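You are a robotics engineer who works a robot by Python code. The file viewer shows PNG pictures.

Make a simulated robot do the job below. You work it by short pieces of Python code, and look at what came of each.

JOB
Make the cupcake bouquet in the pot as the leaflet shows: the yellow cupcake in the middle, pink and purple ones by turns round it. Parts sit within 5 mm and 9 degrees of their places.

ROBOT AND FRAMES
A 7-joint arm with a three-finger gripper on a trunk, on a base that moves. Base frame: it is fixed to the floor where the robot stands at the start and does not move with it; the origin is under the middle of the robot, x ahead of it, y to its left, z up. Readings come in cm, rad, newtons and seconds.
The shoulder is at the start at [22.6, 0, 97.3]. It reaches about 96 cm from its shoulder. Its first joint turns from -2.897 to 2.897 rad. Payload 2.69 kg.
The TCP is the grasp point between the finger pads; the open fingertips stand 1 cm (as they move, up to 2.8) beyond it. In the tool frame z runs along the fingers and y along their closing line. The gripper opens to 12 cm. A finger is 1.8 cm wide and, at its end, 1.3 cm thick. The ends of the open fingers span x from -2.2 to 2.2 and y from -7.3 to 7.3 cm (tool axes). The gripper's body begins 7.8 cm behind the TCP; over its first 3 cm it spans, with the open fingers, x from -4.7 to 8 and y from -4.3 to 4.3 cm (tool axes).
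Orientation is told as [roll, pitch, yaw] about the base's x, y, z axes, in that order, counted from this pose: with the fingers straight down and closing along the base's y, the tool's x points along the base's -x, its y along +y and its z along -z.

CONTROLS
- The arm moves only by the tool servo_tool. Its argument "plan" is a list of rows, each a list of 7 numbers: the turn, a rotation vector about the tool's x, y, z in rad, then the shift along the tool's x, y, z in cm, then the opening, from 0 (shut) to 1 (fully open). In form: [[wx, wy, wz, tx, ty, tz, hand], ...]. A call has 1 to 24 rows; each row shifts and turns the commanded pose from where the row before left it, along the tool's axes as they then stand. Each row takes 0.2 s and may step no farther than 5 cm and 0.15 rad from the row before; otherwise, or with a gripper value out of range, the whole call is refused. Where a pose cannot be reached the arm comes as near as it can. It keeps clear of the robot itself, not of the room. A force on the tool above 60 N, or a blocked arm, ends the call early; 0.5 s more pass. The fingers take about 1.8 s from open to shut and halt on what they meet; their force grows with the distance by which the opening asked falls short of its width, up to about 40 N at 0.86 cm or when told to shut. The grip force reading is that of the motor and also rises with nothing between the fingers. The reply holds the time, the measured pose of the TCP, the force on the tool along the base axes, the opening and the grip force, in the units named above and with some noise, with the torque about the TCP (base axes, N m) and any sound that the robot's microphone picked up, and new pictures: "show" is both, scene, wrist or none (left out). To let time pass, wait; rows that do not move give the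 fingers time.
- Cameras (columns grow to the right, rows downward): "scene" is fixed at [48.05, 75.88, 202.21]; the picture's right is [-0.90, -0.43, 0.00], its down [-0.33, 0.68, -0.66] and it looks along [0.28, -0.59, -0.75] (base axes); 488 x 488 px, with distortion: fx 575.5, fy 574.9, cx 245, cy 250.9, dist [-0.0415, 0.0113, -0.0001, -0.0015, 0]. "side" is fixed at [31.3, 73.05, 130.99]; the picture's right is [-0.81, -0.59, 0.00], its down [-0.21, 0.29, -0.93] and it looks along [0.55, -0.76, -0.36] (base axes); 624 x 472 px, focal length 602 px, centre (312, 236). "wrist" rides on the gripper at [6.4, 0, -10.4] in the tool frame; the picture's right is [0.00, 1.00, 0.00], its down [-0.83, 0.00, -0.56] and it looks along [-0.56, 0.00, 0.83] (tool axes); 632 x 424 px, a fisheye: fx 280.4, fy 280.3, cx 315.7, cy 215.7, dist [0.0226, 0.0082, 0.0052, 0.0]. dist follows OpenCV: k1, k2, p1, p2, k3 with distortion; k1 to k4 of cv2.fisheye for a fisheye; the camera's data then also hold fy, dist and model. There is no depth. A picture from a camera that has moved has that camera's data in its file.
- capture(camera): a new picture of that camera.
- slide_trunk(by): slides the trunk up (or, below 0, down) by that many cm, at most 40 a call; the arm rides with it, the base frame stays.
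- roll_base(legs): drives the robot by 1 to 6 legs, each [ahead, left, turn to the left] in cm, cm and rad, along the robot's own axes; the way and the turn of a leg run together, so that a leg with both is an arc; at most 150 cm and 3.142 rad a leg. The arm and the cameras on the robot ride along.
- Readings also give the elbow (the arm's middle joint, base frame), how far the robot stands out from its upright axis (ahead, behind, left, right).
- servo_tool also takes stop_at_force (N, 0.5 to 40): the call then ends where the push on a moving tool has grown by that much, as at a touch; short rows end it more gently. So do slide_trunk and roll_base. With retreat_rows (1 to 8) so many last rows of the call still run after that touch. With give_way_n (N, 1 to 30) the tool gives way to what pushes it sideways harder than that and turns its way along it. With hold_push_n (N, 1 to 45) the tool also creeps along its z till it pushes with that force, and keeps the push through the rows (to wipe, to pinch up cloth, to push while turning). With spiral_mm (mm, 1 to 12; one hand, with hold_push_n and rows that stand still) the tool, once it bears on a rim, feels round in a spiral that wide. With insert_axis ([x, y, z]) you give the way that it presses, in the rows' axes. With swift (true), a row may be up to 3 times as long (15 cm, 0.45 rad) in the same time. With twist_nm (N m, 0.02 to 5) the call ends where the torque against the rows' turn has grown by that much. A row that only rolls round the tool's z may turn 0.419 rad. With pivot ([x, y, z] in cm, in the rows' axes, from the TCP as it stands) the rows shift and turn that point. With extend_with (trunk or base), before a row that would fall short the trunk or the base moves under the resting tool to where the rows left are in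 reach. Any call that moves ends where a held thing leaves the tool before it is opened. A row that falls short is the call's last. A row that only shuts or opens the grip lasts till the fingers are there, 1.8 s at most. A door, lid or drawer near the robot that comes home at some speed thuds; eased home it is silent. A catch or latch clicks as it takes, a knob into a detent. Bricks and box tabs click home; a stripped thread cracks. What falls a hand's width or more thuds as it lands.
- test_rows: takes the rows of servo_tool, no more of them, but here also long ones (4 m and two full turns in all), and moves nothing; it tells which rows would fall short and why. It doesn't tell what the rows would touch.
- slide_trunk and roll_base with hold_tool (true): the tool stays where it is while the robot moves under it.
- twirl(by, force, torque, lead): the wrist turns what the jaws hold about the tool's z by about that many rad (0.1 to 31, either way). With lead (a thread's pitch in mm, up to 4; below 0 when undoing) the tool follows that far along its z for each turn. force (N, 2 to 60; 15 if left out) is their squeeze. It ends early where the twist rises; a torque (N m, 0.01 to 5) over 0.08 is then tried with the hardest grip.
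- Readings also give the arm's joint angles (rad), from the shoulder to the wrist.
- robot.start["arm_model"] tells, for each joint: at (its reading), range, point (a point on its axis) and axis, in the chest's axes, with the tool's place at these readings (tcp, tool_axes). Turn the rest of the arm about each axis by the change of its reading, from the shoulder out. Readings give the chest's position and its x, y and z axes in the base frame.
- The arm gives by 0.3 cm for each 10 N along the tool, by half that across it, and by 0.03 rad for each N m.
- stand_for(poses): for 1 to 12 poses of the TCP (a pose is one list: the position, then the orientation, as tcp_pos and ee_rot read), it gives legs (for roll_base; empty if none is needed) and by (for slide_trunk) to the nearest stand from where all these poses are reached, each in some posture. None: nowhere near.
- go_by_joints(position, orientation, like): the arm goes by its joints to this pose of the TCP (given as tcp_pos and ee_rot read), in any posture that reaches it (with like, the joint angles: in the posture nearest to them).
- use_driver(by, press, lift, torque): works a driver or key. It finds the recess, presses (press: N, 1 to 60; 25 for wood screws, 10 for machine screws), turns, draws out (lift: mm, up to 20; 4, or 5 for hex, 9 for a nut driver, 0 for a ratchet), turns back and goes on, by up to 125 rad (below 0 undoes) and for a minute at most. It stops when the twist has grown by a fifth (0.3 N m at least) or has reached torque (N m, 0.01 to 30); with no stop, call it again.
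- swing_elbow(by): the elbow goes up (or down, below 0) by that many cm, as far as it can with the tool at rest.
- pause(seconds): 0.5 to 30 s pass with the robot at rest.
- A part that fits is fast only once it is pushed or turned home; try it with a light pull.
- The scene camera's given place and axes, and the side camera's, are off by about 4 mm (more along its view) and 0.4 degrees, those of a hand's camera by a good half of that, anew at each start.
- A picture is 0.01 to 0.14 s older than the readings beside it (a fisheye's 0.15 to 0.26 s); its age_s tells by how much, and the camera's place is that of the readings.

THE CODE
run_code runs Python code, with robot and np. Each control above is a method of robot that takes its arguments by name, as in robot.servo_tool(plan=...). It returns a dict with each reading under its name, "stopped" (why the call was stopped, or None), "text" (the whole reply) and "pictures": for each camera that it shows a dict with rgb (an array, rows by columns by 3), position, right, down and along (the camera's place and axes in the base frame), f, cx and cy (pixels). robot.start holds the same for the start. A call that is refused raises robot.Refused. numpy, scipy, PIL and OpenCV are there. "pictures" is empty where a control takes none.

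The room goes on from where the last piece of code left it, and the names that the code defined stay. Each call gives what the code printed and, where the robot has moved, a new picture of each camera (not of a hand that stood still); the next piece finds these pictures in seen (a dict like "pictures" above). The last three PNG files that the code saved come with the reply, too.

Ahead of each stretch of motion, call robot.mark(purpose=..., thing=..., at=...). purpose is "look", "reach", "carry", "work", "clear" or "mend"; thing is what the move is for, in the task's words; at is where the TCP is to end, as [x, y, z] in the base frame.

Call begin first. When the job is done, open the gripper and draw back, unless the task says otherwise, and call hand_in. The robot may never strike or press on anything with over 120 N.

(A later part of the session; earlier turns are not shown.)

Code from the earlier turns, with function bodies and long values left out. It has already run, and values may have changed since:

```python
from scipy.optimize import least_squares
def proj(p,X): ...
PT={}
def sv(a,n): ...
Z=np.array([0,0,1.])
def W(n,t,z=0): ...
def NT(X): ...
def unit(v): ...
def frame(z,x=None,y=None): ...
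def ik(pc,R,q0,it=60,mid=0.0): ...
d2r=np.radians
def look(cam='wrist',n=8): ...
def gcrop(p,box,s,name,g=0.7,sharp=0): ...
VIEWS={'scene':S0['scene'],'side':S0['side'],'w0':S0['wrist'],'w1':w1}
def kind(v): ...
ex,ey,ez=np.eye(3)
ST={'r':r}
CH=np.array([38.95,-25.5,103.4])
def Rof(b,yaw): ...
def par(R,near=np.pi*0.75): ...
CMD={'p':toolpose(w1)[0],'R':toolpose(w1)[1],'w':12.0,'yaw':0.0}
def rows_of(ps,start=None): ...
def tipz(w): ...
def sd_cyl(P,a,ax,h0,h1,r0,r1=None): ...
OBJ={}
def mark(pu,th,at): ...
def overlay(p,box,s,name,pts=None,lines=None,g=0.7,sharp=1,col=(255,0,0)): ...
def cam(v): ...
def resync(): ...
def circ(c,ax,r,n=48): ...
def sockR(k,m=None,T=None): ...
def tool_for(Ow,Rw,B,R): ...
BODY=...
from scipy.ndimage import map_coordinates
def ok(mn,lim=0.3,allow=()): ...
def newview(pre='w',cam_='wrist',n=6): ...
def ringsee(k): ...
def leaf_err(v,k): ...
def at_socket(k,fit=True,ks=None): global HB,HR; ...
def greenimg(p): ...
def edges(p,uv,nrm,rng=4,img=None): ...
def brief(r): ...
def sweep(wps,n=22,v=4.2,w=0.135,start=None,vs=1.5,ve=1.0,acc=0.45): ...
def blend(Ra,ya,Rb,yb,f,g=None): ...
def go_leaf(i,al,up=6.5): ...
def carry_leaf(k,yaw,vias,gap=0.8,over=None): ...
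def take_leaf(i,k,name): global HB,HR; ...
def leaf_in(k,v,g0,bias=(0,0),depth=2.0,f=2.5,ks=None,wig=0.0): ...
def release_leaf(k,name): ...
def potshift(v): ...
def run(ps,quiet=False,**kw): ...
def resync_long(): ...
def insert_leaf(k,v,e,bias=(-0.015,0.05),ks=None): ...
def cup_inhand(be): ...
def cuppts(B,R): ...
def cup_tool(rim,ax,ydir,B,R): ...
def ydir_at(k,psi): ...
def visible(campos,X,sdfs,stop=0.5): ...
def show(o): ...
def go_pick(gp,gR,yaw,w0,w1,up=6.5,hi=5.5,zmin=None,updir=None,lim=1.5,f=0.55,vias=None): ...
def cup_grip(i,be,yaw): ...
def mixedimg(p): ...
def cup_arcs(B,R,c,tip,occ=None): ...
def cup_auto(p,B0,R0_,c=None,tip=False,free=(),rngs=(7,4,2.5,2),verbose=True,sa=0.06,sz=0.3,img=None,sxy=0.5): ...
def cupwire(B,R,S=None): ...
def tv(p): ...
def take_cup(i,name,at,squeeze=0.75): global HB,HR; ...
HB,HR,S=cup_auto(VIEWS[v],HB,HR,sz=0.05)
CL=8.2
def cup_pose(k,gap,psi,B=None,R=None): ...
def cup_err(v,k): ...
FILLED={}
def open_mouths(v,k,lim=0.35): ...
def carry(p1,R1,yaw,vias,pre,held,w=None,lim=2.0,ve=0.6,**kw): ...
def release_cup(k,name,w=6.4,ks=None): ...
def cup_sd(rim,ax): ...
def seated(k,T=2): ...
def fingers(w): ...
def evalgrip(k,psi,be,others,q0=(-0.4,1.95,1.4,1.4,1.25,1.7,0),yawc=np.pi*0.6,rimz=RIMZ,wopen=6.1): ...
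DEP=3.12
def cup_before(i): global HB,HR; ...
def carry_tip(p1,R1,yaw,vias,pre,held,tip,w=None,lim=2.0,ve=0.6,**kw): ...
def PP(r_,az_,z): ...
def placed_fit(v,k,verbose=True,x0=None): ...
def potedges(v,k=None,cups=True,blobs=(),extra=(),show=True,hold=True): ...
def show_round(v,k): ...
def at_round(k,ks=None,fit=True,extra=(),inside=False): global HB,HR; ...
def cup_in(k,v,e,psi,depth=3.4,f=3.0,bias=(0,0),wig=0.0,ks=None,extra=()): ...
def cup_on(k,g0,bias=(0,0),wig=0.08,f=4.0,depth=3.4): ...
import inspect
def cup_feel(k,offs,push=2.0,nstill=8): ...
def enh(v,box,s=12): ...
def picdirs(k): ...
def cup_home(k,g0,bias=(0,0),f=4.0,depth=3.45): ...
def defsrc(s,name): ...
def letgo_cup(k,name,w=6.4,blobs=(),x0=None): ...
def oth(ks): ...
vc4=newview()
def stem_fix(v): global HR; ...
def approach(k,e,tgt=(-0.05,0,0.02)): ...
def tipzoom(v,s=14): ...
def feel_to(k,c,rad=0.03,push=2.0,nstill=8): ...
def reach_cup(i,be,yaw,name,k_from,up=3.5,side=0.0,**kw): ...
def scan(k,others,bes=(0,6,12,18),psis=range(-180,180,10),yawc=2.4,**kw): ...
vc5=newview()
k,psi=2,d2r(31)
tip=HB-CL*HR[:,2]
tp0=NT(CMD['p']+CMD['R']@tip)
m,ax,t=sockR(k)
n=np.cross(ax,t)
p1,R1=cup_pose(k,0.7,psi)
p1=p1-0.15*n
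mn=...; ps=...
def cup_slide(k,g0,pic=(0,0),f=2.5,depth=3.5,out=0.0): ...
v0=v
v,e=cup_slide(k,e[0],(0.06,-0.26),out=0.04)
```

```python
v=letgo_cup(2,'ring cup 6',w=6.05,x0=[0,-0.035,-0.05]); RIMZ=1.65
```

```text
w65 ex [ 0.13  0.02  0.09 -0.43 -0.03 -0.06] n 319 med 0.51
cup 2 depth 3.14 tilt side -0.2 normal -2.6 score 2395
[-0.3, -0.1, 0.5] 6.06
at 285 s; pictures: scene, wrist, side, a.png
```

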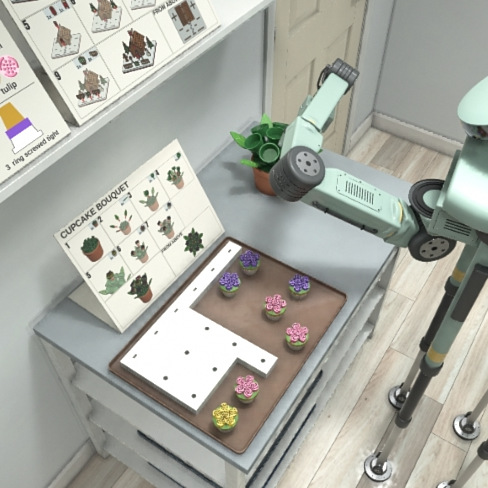

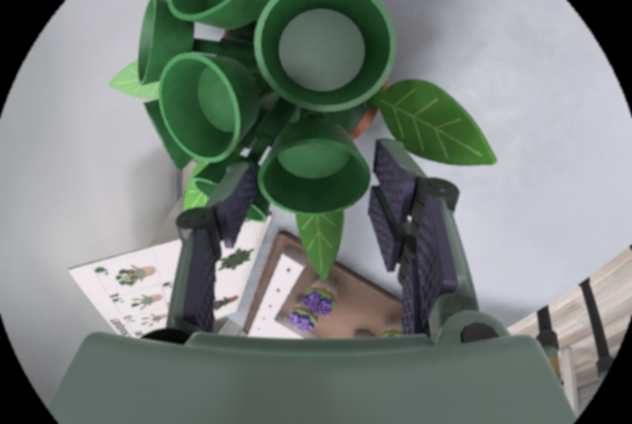

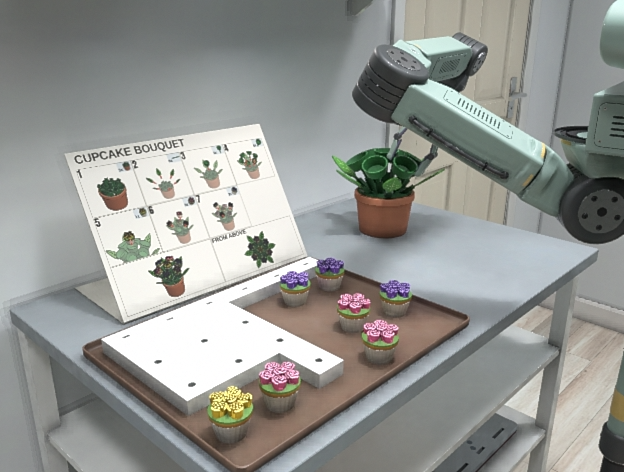

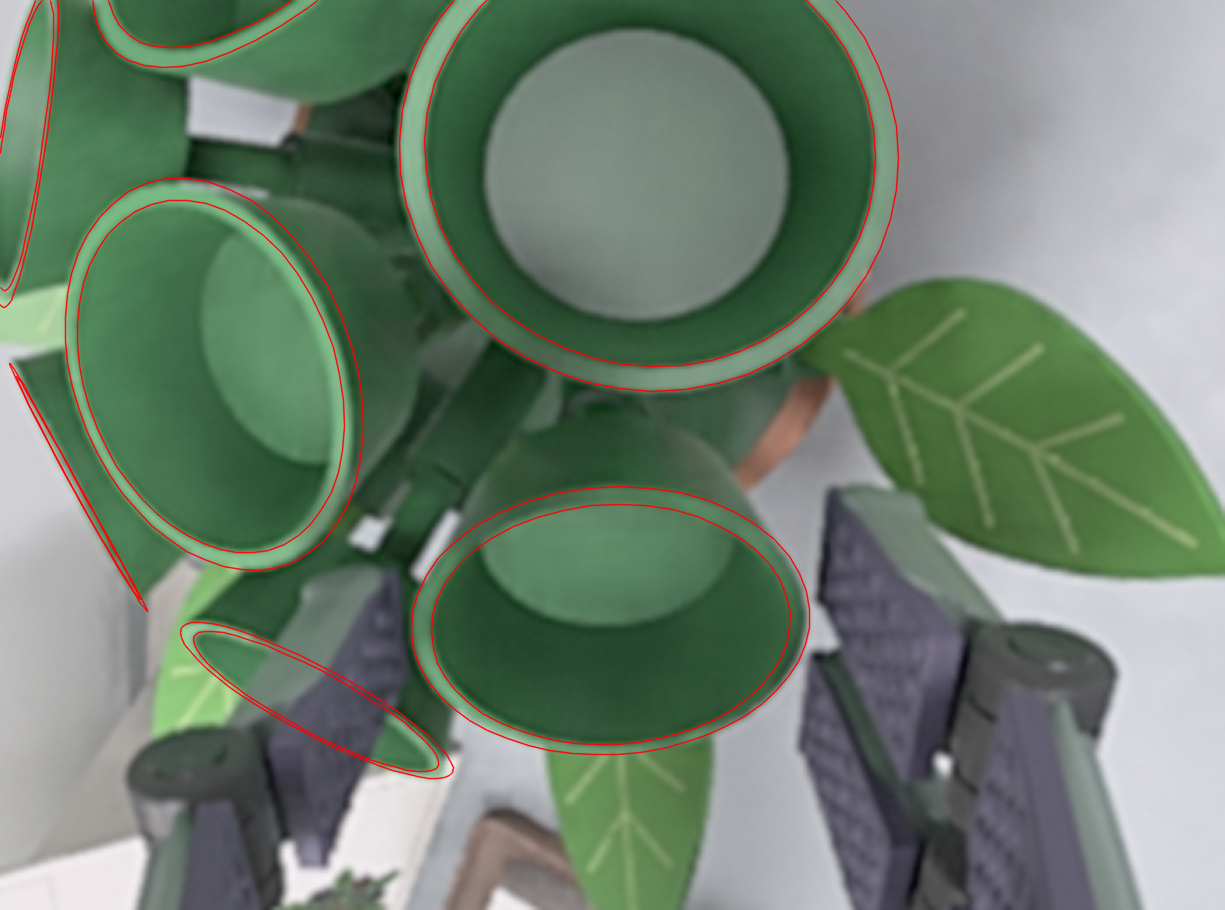

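```python
print({n_:NT(PT[n_]) for n_ in PT if n_[:2] in('ye','pk','pu')}); print(list(OBJ)); print(vc4,vc5,list(VIEWS))
VIEWS['s9']=look('side',12); VIEWS['c9']=look('scene',12)
sv(gcrop(cam('s9'),(190,340,330,455),9,None,sharp=1,g=0.8),'a.png')
sv(np.hstack([gcrop(cam(vc4),(400,0,570,190),4,None,sharp=1,g=0.7),gcrop(cam(vc5),(380,60,550,250),4,None,sharp=1,g=0.7)]),'b.png')
```

```text
{'pur1': array([89.64, -0.19, 87.28]), 'pur2': array([89.91,  8.73, 87.62]), 'pur3': array([74.71, -0.41, 87.52]), 'pk1': array([76.51,  8.43, 87.4 ]), 'pk2': array([67.77, 12.89, 87.58]), 'pk3': array([70.06, 31.09, 87.54]), 'yel': array([70.23, 39.07, 87.37])}
['wall', 'shelf', 'bracket', 'table', 'foam', 'leaflet', 'pot', 'tubes', 'yel', 'pk1', 'pk2', 'pk3', 'pur1', 'pur2', 'pur3', 'f0', 'f5', 'f4', 'f3', 'f2', 'f1', 'uNone', 'u4', 'u5', 'u0', 'u1', 'u3', 'u2']
w48 w59 ['scene', 'side', 'w0', 'w1', 'w2', 'w3', 'w4', 'w5', 'w6', 'd6', 'w7', 'd7', 'w8', 'w9', 'w10', 'w11', 'w12', 'w13', 'w14', 'w15', 'w16', 'w17', 'w18', 'w19', 'w20', 'w21', 'w22', 'w23', 'w24', 'w25', 'w26', 'w27', 'w28', 'w29', 'd30', 'w31', 'w32', 'w33', 'w34', 'w35', 'w36', 'w37', 'w38', 'w39', 'w40', 'w41', 'w42', 'w43', 'w43b', 'w44', 'w45', 'w46', 'w47', 'w48', 'w49', 'w50', 'w51', 'w52', 'w53', 'w54', 'w55', 'w56', 'w57', 'w58', 'w59', 'w60', 'w61', 'w62', 'w63', 'w64', 'w65']
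at 285 s; pictures: a.png, b.png
```

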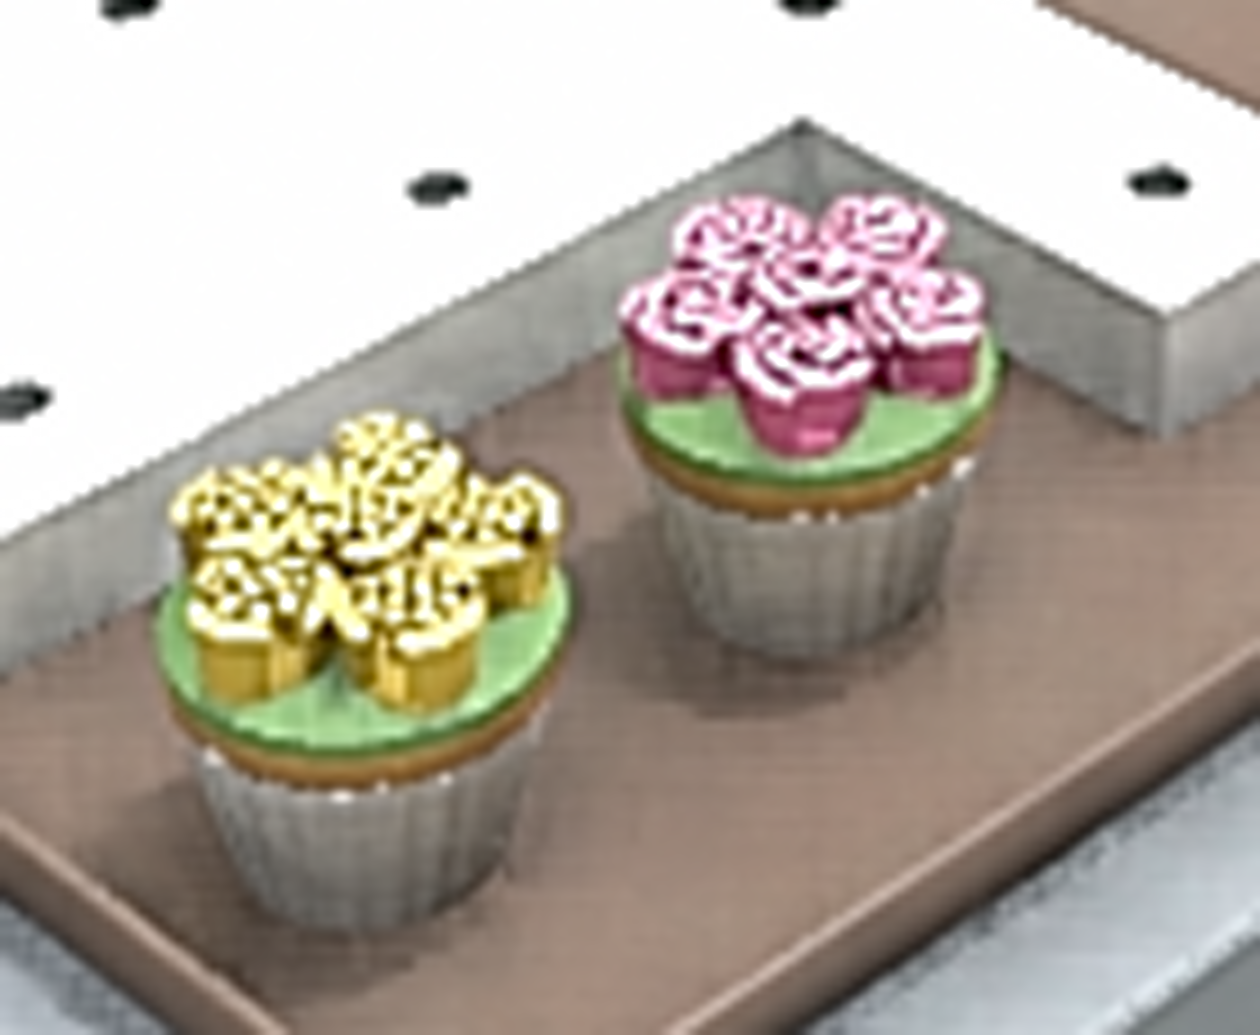

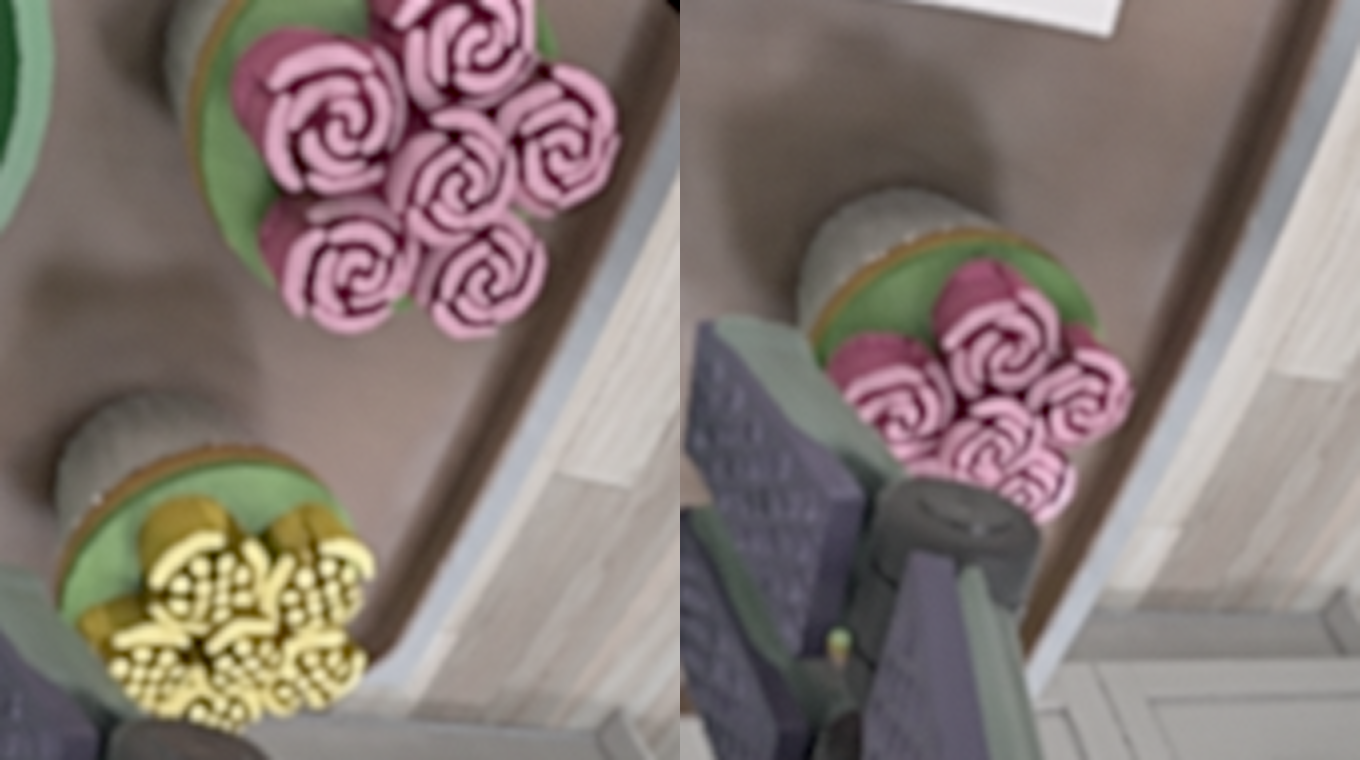

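```python
import linecache
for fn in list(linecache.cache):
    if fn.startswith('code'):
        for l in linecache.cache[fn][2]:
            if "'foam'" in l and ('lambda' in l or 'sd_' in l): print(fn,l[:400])
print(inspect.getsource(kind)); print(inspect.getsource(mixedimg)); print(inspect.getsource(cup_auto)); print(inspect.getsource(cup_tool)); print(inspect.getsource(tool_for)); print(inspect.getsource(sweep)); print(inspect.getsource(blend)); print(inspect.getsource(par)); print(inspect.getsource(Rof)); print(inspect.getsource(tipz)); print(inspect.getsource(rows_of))
VIEWS['d9']=VIEWS.pop('s9'); print(kind('d9'),kind('c9'))
KS=dict(h=[0,2.6,3.1,3.4],r=[1.9,2.4,2.7,2.7])
def cakewire(bot,ax): return [circ(bot+h*ax,ax,r) for h,r in zip(KS['h'],KS['r'])]
CAKE={n_:np.r_[PT[n_][:2],82.4] for n_ in('yel','pk1','pk2','pk3','pur1','pur2','pur3')}
ls=cakewire(CAKE['yel'],Z)+cakewire(CAKE['pk3'],Z)
sv(overlay(cam('d9'),(190,340,330,455),7,None,lines=ls,g=0.8),'a.png')
sv(np.hstack([overlay(cam(vc4),(400,0,570,190),4,None,lines=ls),overlay(cam(vc5),(380,60,550,250),4,None,lines=ls)]),'b.png')
```

```text
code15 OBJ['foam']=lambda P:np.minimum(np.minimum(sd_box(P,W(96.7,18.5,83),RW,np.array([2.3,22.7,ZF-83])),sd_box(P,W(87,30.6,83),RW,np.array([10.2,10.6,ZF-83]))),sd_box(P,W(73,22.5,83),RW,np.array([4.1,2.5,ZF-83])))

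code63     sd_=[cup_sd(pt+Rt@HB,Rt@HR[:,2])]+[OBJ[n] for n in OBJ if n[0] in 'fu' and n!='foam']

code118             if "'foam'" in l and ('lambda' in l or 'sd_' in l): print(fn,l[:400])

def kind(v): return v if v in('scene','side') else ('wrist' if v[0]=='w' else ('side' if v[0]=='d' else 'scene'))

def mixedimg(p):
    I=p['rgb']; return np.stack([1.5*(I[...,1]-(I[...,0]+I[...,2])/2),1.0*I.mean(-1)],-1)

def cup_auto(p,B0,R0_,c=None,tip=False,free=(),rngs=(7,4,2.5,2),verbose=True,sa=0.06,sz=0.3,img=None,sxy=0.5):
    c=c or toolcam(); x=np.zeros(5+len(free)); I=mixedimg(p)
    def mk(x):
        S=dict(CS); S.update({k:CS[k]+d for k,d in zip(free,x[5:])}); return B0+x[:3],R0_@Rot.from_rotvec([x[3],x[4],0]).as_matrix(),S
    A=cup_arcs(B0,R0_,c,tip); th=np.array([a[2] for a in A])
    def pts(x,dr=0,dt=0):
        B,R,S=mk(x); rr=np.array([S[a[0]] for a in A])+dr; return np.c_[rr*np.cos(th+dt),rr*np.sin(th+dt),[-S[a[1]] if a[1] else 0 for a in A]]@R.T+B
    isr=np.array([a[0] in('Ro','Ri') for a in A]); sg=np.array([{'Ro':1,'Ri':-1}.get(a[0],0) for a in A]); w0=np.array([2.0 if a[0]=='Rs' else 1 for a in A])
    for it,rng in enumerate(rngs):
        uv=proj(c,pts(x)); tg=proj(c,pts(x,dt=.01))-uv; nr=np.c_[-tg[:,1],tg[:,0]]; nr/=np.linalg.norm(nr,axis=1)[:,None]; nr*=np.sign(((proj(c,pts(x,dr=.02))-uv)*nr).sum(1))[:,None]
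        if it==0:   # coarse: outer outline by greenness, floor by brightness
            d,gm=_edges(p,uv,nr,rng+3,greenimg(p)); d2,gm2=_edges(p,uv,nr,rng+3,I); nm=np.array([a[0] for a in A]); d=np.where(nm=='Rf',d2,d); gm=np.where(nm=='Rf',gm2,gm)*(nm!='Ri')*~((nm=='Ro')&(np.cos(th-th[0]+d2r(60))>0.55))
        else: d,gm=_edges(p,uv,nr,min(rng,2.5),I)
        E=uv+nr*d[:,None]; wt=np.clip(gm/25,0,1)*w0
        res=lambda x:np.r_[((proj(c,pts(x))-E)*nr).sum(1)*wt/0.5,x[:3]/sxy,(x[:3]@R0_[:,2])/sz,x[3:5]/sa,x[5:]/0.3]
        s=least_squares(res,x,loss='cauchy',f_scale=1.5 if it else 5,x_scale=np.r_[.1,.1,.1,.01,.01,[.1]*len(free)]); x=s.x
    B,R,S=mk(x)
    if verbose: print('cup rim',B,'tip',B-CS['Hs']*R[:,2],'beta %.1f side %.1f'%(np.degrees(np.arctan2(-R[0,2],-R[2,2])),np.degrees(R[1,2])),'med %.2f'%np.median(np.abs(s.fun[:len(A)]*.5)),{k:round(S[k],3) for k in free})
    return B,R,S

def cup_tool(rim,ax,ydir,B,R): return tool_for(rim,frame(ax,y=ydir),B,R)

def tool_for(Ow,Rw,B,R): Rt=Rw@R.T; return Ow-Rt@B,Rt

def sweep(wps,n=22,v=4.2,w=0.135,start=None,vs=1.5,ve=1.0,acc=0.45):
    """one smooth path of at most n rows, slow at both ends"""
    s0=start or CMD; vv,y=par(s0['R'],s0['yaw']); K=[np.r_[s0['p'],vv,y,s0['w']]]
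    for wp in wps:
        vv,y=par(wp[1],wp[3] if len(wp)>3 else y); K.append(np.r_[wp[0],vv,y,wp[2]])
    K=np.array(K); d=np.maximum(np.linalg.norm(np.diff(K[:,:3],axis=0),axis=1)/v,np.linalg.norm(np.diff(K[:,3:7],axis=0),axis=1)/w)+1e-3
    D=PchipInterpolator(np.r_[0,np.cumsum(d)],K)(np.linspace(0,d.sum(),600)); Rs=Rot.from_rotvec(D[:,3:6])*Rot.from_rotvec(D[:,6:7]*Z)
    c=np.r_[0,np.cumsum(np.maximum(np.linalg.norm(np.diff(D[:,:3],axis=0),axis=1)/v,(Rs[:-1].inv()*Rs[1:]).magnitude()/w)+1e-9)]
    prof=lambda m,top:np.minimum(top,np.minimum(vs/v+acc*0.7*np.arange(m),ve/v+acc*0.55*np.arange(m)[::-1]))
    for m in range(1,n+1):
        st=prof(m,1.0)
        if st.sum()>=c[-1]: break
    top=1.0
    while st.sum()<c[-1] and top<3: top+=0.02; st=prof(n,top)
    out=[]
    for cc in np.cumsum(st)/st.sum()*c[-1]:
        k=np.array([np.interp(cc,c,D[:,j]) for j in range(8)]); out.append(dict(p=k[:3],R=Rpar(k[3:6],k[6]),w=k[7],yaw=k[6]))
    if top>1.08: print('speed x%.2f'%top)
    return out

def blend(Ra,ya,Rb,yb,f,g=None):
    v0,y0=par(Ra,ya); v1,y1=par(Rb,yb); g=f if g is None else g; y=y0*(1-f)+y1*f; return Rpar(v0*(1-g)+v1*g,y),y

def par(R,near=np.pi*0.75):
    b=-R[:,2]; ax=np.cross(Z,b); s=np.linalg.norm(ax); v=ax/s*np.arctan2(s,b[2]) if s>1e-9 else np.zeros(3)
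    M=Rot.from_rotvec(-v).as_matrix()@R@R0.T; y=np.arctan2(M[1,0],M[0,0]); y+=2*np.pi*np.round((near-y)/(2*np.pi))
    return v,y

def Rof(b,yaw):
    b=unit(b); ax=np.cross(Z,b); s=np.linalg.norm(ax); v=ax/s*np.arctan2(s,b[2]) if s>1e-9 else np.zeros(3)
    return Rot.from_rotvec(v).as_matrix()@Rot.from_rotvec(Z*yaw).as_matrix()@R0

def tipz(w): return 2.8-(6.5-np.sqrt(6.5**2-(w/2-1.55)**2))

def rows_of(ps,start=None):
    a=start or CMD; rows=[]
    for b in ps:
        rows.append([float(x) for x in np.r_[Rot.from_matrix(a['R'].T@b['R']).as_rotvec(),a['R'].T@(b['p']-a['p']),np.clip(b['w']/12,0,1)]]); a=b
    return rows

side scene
at 285 s; pictures: a.png, b.png
```

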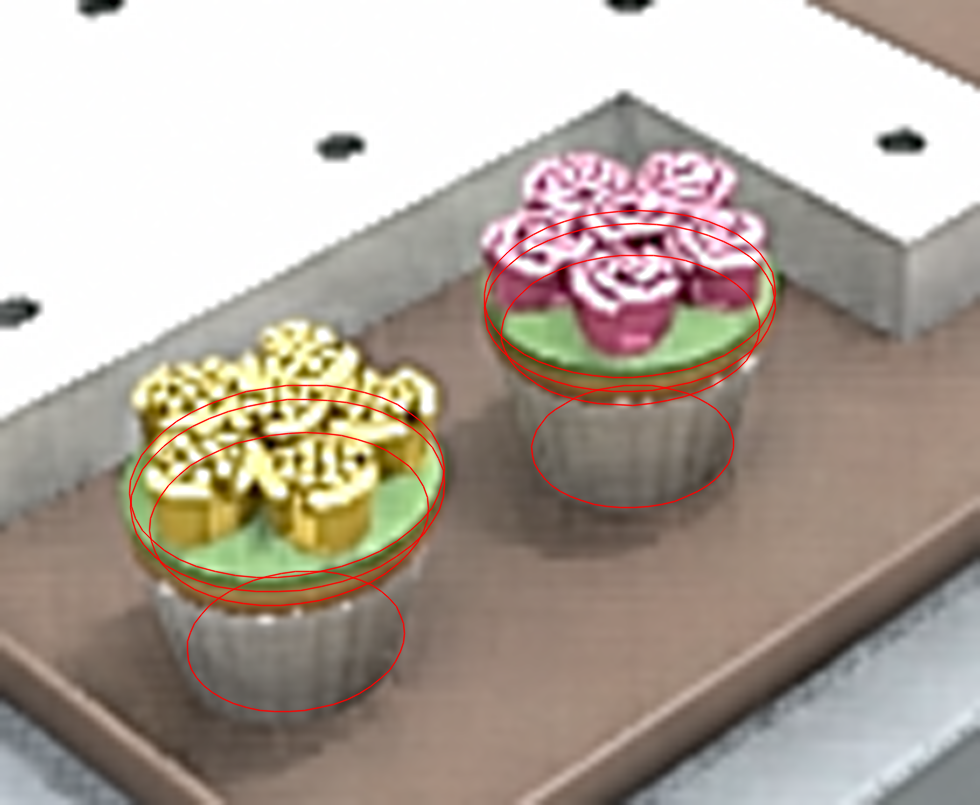

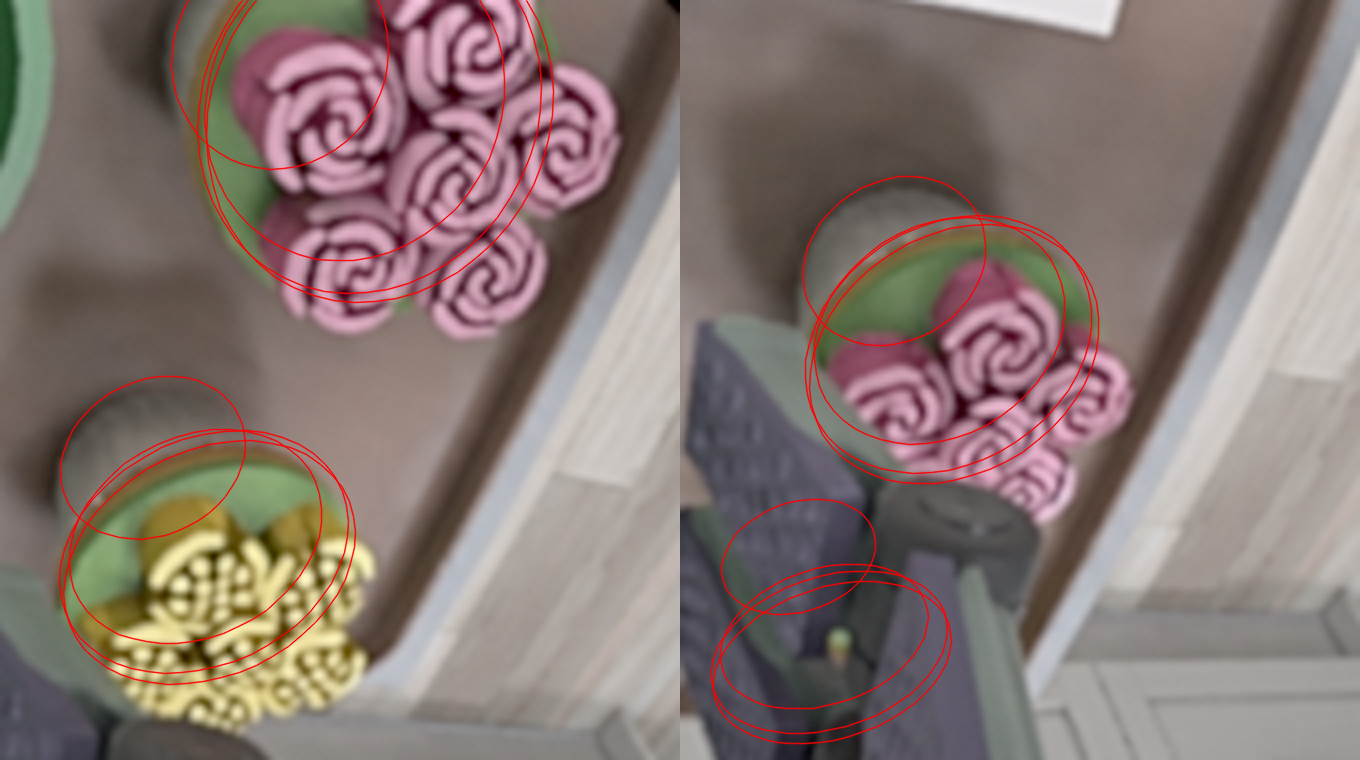

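```python
KR=2.72; KH=3.42; KB=0.25   # icing rim: radius, height of its top, thickness
def cake_pts(c,B,R,r,th):
    """outline of the green disc (top centre B, axis R[:,2]) as seen from camera c"""
    o=np.c_[np.cos(th),np.sin(th),0*th]@R.T; P=B+r*o; near=((c['position']-P)*o).sum(1)>0
    return P-np.where(near,KB,0)[:,None]*R[:,2],o
def cake_obs(p,c,B,R,r,rng,block=None):
    th=np.linspace(0,2*np.pi,120,endpoint=False); P,o=cake_pts(c,B,R,r,th); ax=R[:,2]
    fl=lambda X:sd_cyl(X,B,ax,0.05,1.6,2.2,2.5); keep=[]
    for X in P:
        d=unit(c['position']-X); S=X+np.linspace(0.1,6,30)[:,None]*d; keep.append(fl(S).min()>0 and (block is None or block(S)))
    th=th[np.array(keep)]; P,o=cake_pts(c,B,R,r,th); uv=proj(c,P); tg=proj(c,cake_pts(c,B,R,r,th+1e-3)[0])-uv; nr=np.c_[-tg[:,1],tg[:,0]]; nr/=np.linalg.norm(nr,axis=1)[:,None]
    nr*=np.sign(((uv-proj(c,B))*nr).sum(1))[:,None]
    I=p['rgb'].astype(float); Gm=(I[...,1]-I[...,0])/(I[...,1]+I[...,0]+20); ts=np.arange(-rng-2.5,rng+2.51,0.25); Q=uv[:,None]+nr[:,None]*ts[None,:,None]
    V=map_coordinates(Gm,[Q[...,1],Q[...,0]],order=1,mode='nearest'); G=V[:,:-10]-V[:,10:]; tt=ts[5:-5]; i=(G*np.exp(-0.5*(tt/(1.5*rng))**2)).argmax(1); gm=G[np.arange(len(G)),i]
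    wg=np.clip(G-0.6*gm[:,None],0,None)*(np.abs(tt[None]-tt[i][:,None])<=2); d=(wg*tt).sum(1)/(wg.sum(1)+1e-9)
    H,Wd=Gm.shape; ins=(uv[:,0]>3)&(uv[:,0]<Wd-3)&(uv[:,1]>3)&(uv[:,1]<H-3)
    return th,uv+nr*d[:,None],nr,np.clip((gm-0.04)/0.08,0,1)*ins
def cake_multi(vs,B0,free_r=False,sz=1.0,R=np.eye(3),rngs=(5,3,2,2)):
    x=np.r_[B0,KR]
    for rng in rngs:
        O=[(cam(v),)+cake_obs(VIEWS[v],cam(v),x[:3],R,x[3],rng) for v in vs]
        f=lambda x:np.concatenate([((proj(c,cake_pts(c,x[:3],R,x[3],th)[0])-E)*nr).sum(1)*w/0.6 for c,th,E,nr,w in O]+[[(x[2]-B0[2])/sz,(x[3]-KR)/(0.5 if free_r else 1e-3)]])
        s=least_squares(f,x,loss='cauchy',f_scale=1.5); x=s.x
    return x,np.median(np.abs(s.fun[s.fun!=0]))*0.6
for n_,vs in(('pk3',['d9']),('pk3',['c9']),('pk3',[vc4]),('pk3',[vc5]),('yel',['d9']),('yel',['c9']),('yel',[vc4])):
    x,m_=cake_multi(vs,CAKE[n_]+KH*Z,True,0.01); print(n_,vs,NT(x[:3]),round(x[3],3),round(m_,2))
for n_,vs in(('pk3',['d9','c9']),('pk3',['d9',vc4,vc5]),('pk3',[vc4,vc5]),('yel',['d9','c9']),('yel',['d9',vc4])):
    x,m_=cake_multi(vs,CAKE[n_]+KH*Z,True,1); print(n_,vs,NT(x[:3]),round(x[3],3),round(m_,2))
for n_ in CAKE:
    x,m_=cake_multi(['d9','c9'],CAKE[n_]+KH*Z,True,1,rngs=(3,2,2)); print(n_,NT(x[:3]),round(x[3],3),round(m_,2))
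```

```text
pk3 ['d9'] [70.33 30.85 85.82] 2.79 0.18
pk3 ['c9'] [70.27 30.92 85.82] 2.898 0.12
pk3 ['w48'] [69.86 31.16 85.82] 2.895 0.07
pk3 ['w59'] [69.91 31.57 85.82] 2.763 0.07
yel ['d9'] [70.32 39.11 85.82] 2.763 0.17
yel ['c9'] [70.17 39.22 85.82] 2.818 0.15
yel ['w48'] [70.01 39.66 85.82] 2.798 0.07
pk3 ['d9', 'c9'] [70.12 31.06 86.05] 2.809 0.17
pk3 ['d9', 'w48', 'w59'] [70.09 31.33 86.07] 2.672 0.33
pk3 ['w48', 'w59'] [70.62 30.93 86.99] 2.674 0.2
yel ['d9', 'c9'] [70.04 39.33 86.09] 2.763 0.19
yel ['d9', 'w48'] [70.13 39.4  86.  ] 2.681 0.41
yel [70.04 39.33 86.09] 2.763 0.19
pk1 [76.6   8.54 86.06] 2.824 0.18
pk2 [67.58 13.12 86.1 ] 2.722 0.2
pk3 [70.12 31.06 86.05] 2.808 0.17
pur1 [89.58 -0.07 86.11] 2.743 0.19
pur2 [89.8   8.72 86.1 ] 2.756 0.16
pur3 [74.72 -0.48 86.02] 2.769 0.17
at 285 s; pictures: none, as the robot has not moved
```

```python
KR=2.75; KH=3.6; KZ=1.85; KUP=KH-2.22
KS=dict(h=[0,2.7,3.35,3.6],r=[1.9,2.45,2.75,2.75])
def cake_sd(bot,ax): return lambda P:np.minimum(np.minimum(sd_cyl(P,bot,ax,0,2.7,1.9,2.45),sd_cyl(P,bot,ax,2.7,3.6,2.6,2.75)),sd_cyl(P,bot,ax,3.6,5.2,2.4,2.6))
TOP={}
for n_ in CAKE:
    x,m_=cake_multi(['d9','c9'],CAKE[n_]+KH*Z,False,0.02,rngs=(3,2,2)); TOP[n_]=np.r_[x[:2],86.02]; OBJ[n_]=cake_sd(TOP[n_]-KH*Z,Z); print(n_,NT(TOP[n_]))
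def cake_inhand(be):
    ax=np.array([-np.sin(be),0,-np.cos(be)]); return np.array([-0.19,0.07,KZ]),frame(ax,y=ey)
def cakepts(B,R): 
    ax=R[:,2]; return np.vstack([circ(B+(h-KH)*ax,ax,r_,17) for h,r_ in((0,1.9),(1.3,2.17),(2.7,2.45),(3.4,2.75),(5.1,2.5))])
def cake_pose(k,gap,psi,B=None,R=None,F=None):
    B=HB if B is None else B; R=HR if R is None else R; rim,a=F or FILLED[k]
    y=ydir_at(k,psi) if k is not None else Rof(Z,psi)[:,1]
    return tool_for(rim+(KUP+gap)*a,frame(a,y=y),B,frame(R[:,2],y=ey))
def qsd(j): rim,a=FILLED[j]; return cake_sd(rim-2.22*a,a)
def evalcake(k,psi,be,others,yawc=1.8,wopen=6.3,q0=(-0.4,1.95,1.4,1.4,1.25,1.7,0)):
    B,R=cake_inhand(be); ob=[OBJ[f'f{j}'] for j in range(6)]+[OBJ[f'u{j}'] for j in FILLED if j!=k]+[qsd(j) for j in others]; cl=9
    for g,w in((1.5,5.5),(0,wopen)):
        p,Rt=cake_pose(k,g,psi,B,R); P=fingers(w)@Rt.T+p; cl=min(cl,min(f(P).min() for f in ob))
    own=OBJ[f'u{k}'](fingers(5.4)@Rt.T+p).min()
    p,Rt=cake_pose(k,3.6,psi,B,R); P=BODY@Rt.T+p; wr=(p-23.54*Rt[:,2])[None]
    room=min(min(OBJ[n](P).min(),OBJ[n](wr).min()-6.5) for n in('wall','shelf','bracket','leaflet'))
    yaw=par(Rt,yawc)[1]; q=np.array(q0,float); q[6]=np.clip(2.15-yaw,-2.9,2.9); q,e,pts=ik(p-CH,Rt,q,mid=0.02,it=40)
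    return dict(psi=round(np.degrees(psi)),be=round(np.degrees(be)),cl=round(float(cl),2),own=round(float(own),2),room=round(float(room),1),ik=round(float(e),2),yaw=round(np.degrees(yaw)),tilt=round(np.degrees(np.arccos(-Rt[2,2]))),q=q)
for k,others in((5,[None]),(1,[None,5]),(3,[None,5,1]),(0,[None,5,1,3]),(2,[None,5,1,3,0]),(4,[None,5,1,3,0,2])):
    out=[evalcake(k,d2r(ps_),d2r(be),others) for ps_ in range(-180,180,15) for be in(-20,-10,0,10,20,28)]
    out=[r for r in out if r['ik']<0.02 and r['room']>2 and r['cl']>0.3]
    out.sort(key=lambda r:-min(r['cl'],1.0)+0.015*abs(r['be'])+0.002*abs(r['yaw']-90)+2*max(0,r['q'][1]-2.05)+2*max(0,r['q'][5]-1.92))
    print('socket',k,len(out))
    for r in out[:7]: print('  ',r)
```

```text
yel [70.08 39.3  86.02]
pk1 [76.58  8.54 86.02]
pk2 [67.68 12.99 86.02]
pk3 [70.1  31.08 86.02]
pur1 [89.69 -0.19 86.02]
pur2 [89.88  8.63 86.02]
pur3 [74.72 -0.48 86.02]
socket 5 1
   {'psi': 75, 'be': 28, 'cl': 0.35, 'own': 0.08, 'room': 3.5, 'ik': 0.0, 'yaw': -35, 'tilt': 8, 'q': array([-0.12,  1.95,  1.46,  0.89,  1.19,  1.89,  2.88])}
socket 1 111
   {'psi': 60, 'be': 0, 'cl': 0.97, 'own': 0.53, 'room': 8.5, 'ik': 0.0, 'yaw': 68, 'tilt': 31, 'q': array([-0.92,  1.73,  1.1 ,  1.82,  1.07,  1.49,  0.92])}
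   {'psi': 75, 'be': 0, 'cl': 0.93, 'own': 0.53, 'room': 8.4, 'ik': 0.0, 'yaw': 83, 'tilt': 31, 'q': array([-0.92,  1.73,  1.1 ,  1.82,  1.07,  1.49,  0.66])}
   {'psi': 30, 'be': 0, 'cl': 1.01, 'own': 0.53, 'room': 8.5, 'ik': 0.0, 'yaw': 38, 'tilt': 31, 'q': array([-0.92,  1.73,  1.1 ,  1.82,  1.07,  1.49,  1.45])}
   {'psi': 45, 'be': 0, 'cl': 0.97, 'own': 0.53, 'room': 8.5, 'ik': 0.0, 'yaw': 53, 'tilt': 31, 'q': array([-0.92,  1.73,  1.1 ,  1.82,  1.07,  1.49,  1.18])}
   {'psi': 90, 'be': 0, 'cl': 0.9, 'own': 0.53, 'room': 8.4, 'ik': 0.0, 'yaw': 98, 'tilt': 31, 'q': array([-0.92,  1.73,  1.1 ,  1.81,  1.07,  1.49,  0.4 ])}
   {'psi': 105, 'be': 0, 'cl': 0.9, 'own': 0.53, 'room': 8.4, 'ik': 0.0, 'yaw': 113, 'tilt': 31, 'q': array([-0.92,  1.73,  1.1 ,  1.81,  1.07,  1.49,  0.14])}
   {'psi': 120, 'be': 0, 'cl': 0.91, 'own': 0.53, 'room': 8.4, 'ik': 0.0, 'yaw': 128, 'tilt': 31, 'q': array([-0.92,  1.73,  1.1 ,  1.81,  1.07,  1.49, -0.12])}
socket 3 70
   {'psi': -45, 'be': -10, 'cl': 0.99, 'own': 0.35, 'room': 13.9, 'ik': 0.0, 'yaw': 81, 'tilt': 25, 'q': array([-0.26,  2.07,  1.31,  1.83,  1.42,  1.86,  0.14])}
   {'psi': -30, 'be': -10, 'cl': 0.96, 'own': 0.35, 'room': 15.0, 'ik': 0.0, 'yaw': 96, 'tilt': 27, 'q': array([-0.27,  2.08,  1.31,  1.86,  1.45,  1.85, -0.14])}
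   {'psi': -30, 'be': 0, 'cl': 0.89, 'own': 0.53, 'room': 14.5, 'ik': 0.0, 'yaw': 98, 'tilt': 31, 'q': array([-0.14,  2.1 ,  1.41,  1.75,  1.44,  1.98, -0.14])}
   {'psi': -45, 'be': 0, 'cl': 0.88, 'own': 0.53, 'room': 14.5, 'ik': 0.0, 'yaw': 83, 'tilt': 31, 'q': array([-0.14,  2.1 ,  1.41,  1.75,  1.44,  1.98,  0.12])}
   {'psi': -105, 'be': 0, 'cl': 1.01, 'own': 0.53, 'room': 14.7, 'ik': 0.0, 'yaw': 23, 'tilt': 31, 'q': array([-0.14,  2.1 ,  1.41,  1.76,  1.43,  1.98,  1.16])}
   {'psi': -30, 'be': -20, 'cl': 1.02, 'own': 0.14, 'room': 15.7, 'ik': 0.0, 'yaw': 93, 'tilt': 27, 'q': array([-0.41,  2.08,  1.24,  1.97,  1.44,  1.66, -0.11])}
   {'psi': -90, 'be': 0, 'cl': 0.94, 'own': 0.53, 'room': 14.7, 'ik': 0.0, 'yaw': 38, 'tilt': 31, 'q': array([-0.14,  2.1 ,  1.41,  1.76,  1.43,  1.98,  0.9 ])}
socket 0 15
   {'psi': 30, 'be': 10, 'cl': 0.92, 'own': 0.35, 'room': 4.8, 'ik': 0.0, 'yaw': -19, 'tilt': 27, 'q': array([-0.47,  1.82,  1.29,  1.08,  0.98,  1.84,  2.66])}
   {'psi': -30, 'be': 10, 'cl': 0.93, 'own': 0.35, 'room': 2.1, 'ik': 0.0, 'yaw': 281, 'tilt': 37, 'q': array([-0.43,  1.79,  1.31,  0.94,  0.86,  1.89, -2.52])}
   {'psi': 30, 'be': 20, 'cl': 0.9, 'own': 0.14, 'room': 6.0, 'ik': 0.0, 'yaw': -17, 'tilt': 27, 'q': array([-0.6 ,  1.79,  1.22,  1.31,  1.06,  1.67,  2.57])}
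   {'psi': -180, 'be': -10, 'cl': 0.58, 'own': 0.35, 'room': 3.5, 'ik': 0.0, 'yaw': 131, 'tilt': 32, 'q': array([-0.46,  1.8 ,  1.29,  1.02,  0.93,  1.84,  0.07])}
   {'psi': 30, 'be': 28, 'cl': 0.92, 'own': 0.08, 'room': 6.4, 'ik': 0.0, 'yaw': -15, 'tilt': 29, 'q': array([-0.69,  1.77,  1.19,  1.47,  1.13,  1.53,  2.5 ])}
   {'psi': 165, 'be': -10, 'cl': 0.47, 'own': 0.35, 'room': 2.8, 'ik': 0.0, 'yaw': 116, 'tilt': 35, 'q': array([-0.44,  1.79,  1.29,  0.98,  0.9 ,  1.87,  0.34])}
   {'psi': -30, 'be': 20, 'cl': 0.94, 'own': 0.14, 'room': 3.9, 'ik': 0.0, 'yaw': 283, 'tilt': 44, 'q': array([-0.54,  1.7 ,  1.23,  1.08,  0.83,  1.76, -2.58])}
socket 2 59
   {'psi': 30, 'be': 0, 'cl': 0.83, 'own': 0.53, 'room': 19.6, 'ik': 0.0, 'yaw': 98, 'tilt': 31, 'q': array([-0.88,  2.  ,  1.04,  2.25,  1.4 ,  1.44, -0.1 ])}
   {'psi': -30, 'be': 0, 'cl': 0.89, 'own': 0.53, 'room': 19.8, 'ik': 0.0, 'yaw': 38, 'tilt': 31, 'q': array([-0.88,  2.  ,  1.04,  2.26,  1.4 ,  1.44,  0.94])}
   {'psi': 30, 'be': -10, 'cl': 0.92, 'own': 0.35, 'room': 21.0, 'ik': 0.0, 'yaw': 96, 'tilt': 37, 'q': array([-0.98,  1.89,  1.01,  2.32,  1.44,  1.3 , -0.04])}
   {'psi': -30, 'be': -10, 'cl': 0.95, 'own': 0.35, 'room': 16.9, 'ik': 0.0, 'yaw': 36, 'tilt': 28, 'q': array([-0.9 ,  1.91,  1.03,  2.19,  1.29,  1.41,  1.08])}
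   {'psi': 30, 'be': -20, 'cl': 0.93, 'own': 0.14, 'room': 22.4, 'ik': 0.0, 'yaw': 93, 'tilt': 44, 'q': array([-1.07,  1.76,  1.  ,  2.38,  1.47,  1.16,  0.04])}
   {'psi': 30, 'be': 10, 'cl': 0.78, 'own': 0.35, 'room': 18.2, 'ik': 0.0, 'yaw': 100, 'tilt': 27, 'q': array([-0.76,  2.08,  1.1 ,  2.17,  1.37,  1.59, -0.15])}
   {'psi': -30, 'be': 10, 'cl': 0.85, 'own': 0.35, 'room': 22.8, 'ik': 0.0, 'yaw': 41, 'tilt': 37, 'q': array([-0.83,  2.08,  1.06,  2.32,  1.52,  1.5 ,  0.79])}
socket 4 5
   {'psi': -30, 'be': -20, 'cl': 0.87, 'own': 0.14, 'room': 6.2, 'ik': 0.0, 'yaw': 153, 'tilt': 27, 'q': array([ 0.1 ,  2.12,  1.7 ,  1.21,  1.39,  1.95, -0.74])}
   {'psi': -45, 'be': -20, 'cl': 0.36, 'own': 0.14, 'room': 5.1, 'ik': 0.0, 'yaw': 139, 'tilt': 22, 'q': array([ 0.06,  2.1 ,  1.65,  1.2 ,  1.36,  1.93, -0.48])}
   {'psi': -15, 'be': -20, 'cl': 0.52, 'own': 0.14, 'room': 7.3, 'ik': 0.0, 'yaw': 168, 'tilt': 32, 'q': array([ 0.16,  2.14,  1.79,  1.18,  1.39,  1.97, -0.97])}
   {'psi': 135, 'be': 20, 'cl': 0.36, 'own': 0.14, 'room': 5.2, 'ik': 0.0, 'yaw': -41, 'tilt': 22, 'q': array([0.05, 2.1 , 1.63, 1.22, 1.36, 1.93, 2.64])}
   {'psi': 135, 'be': 28, 'cl': 0.45, 'own': 0.08, 'room': 6.2, 'ik': 0.0, 'yaw': -42, 'tilt': 22, 'q': array([-0.06,  2.1 ,  1.55,  1.39,  1.41,  1.82,  2.58])}
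at 285 s; pictures: none, as the robot has not moved
```

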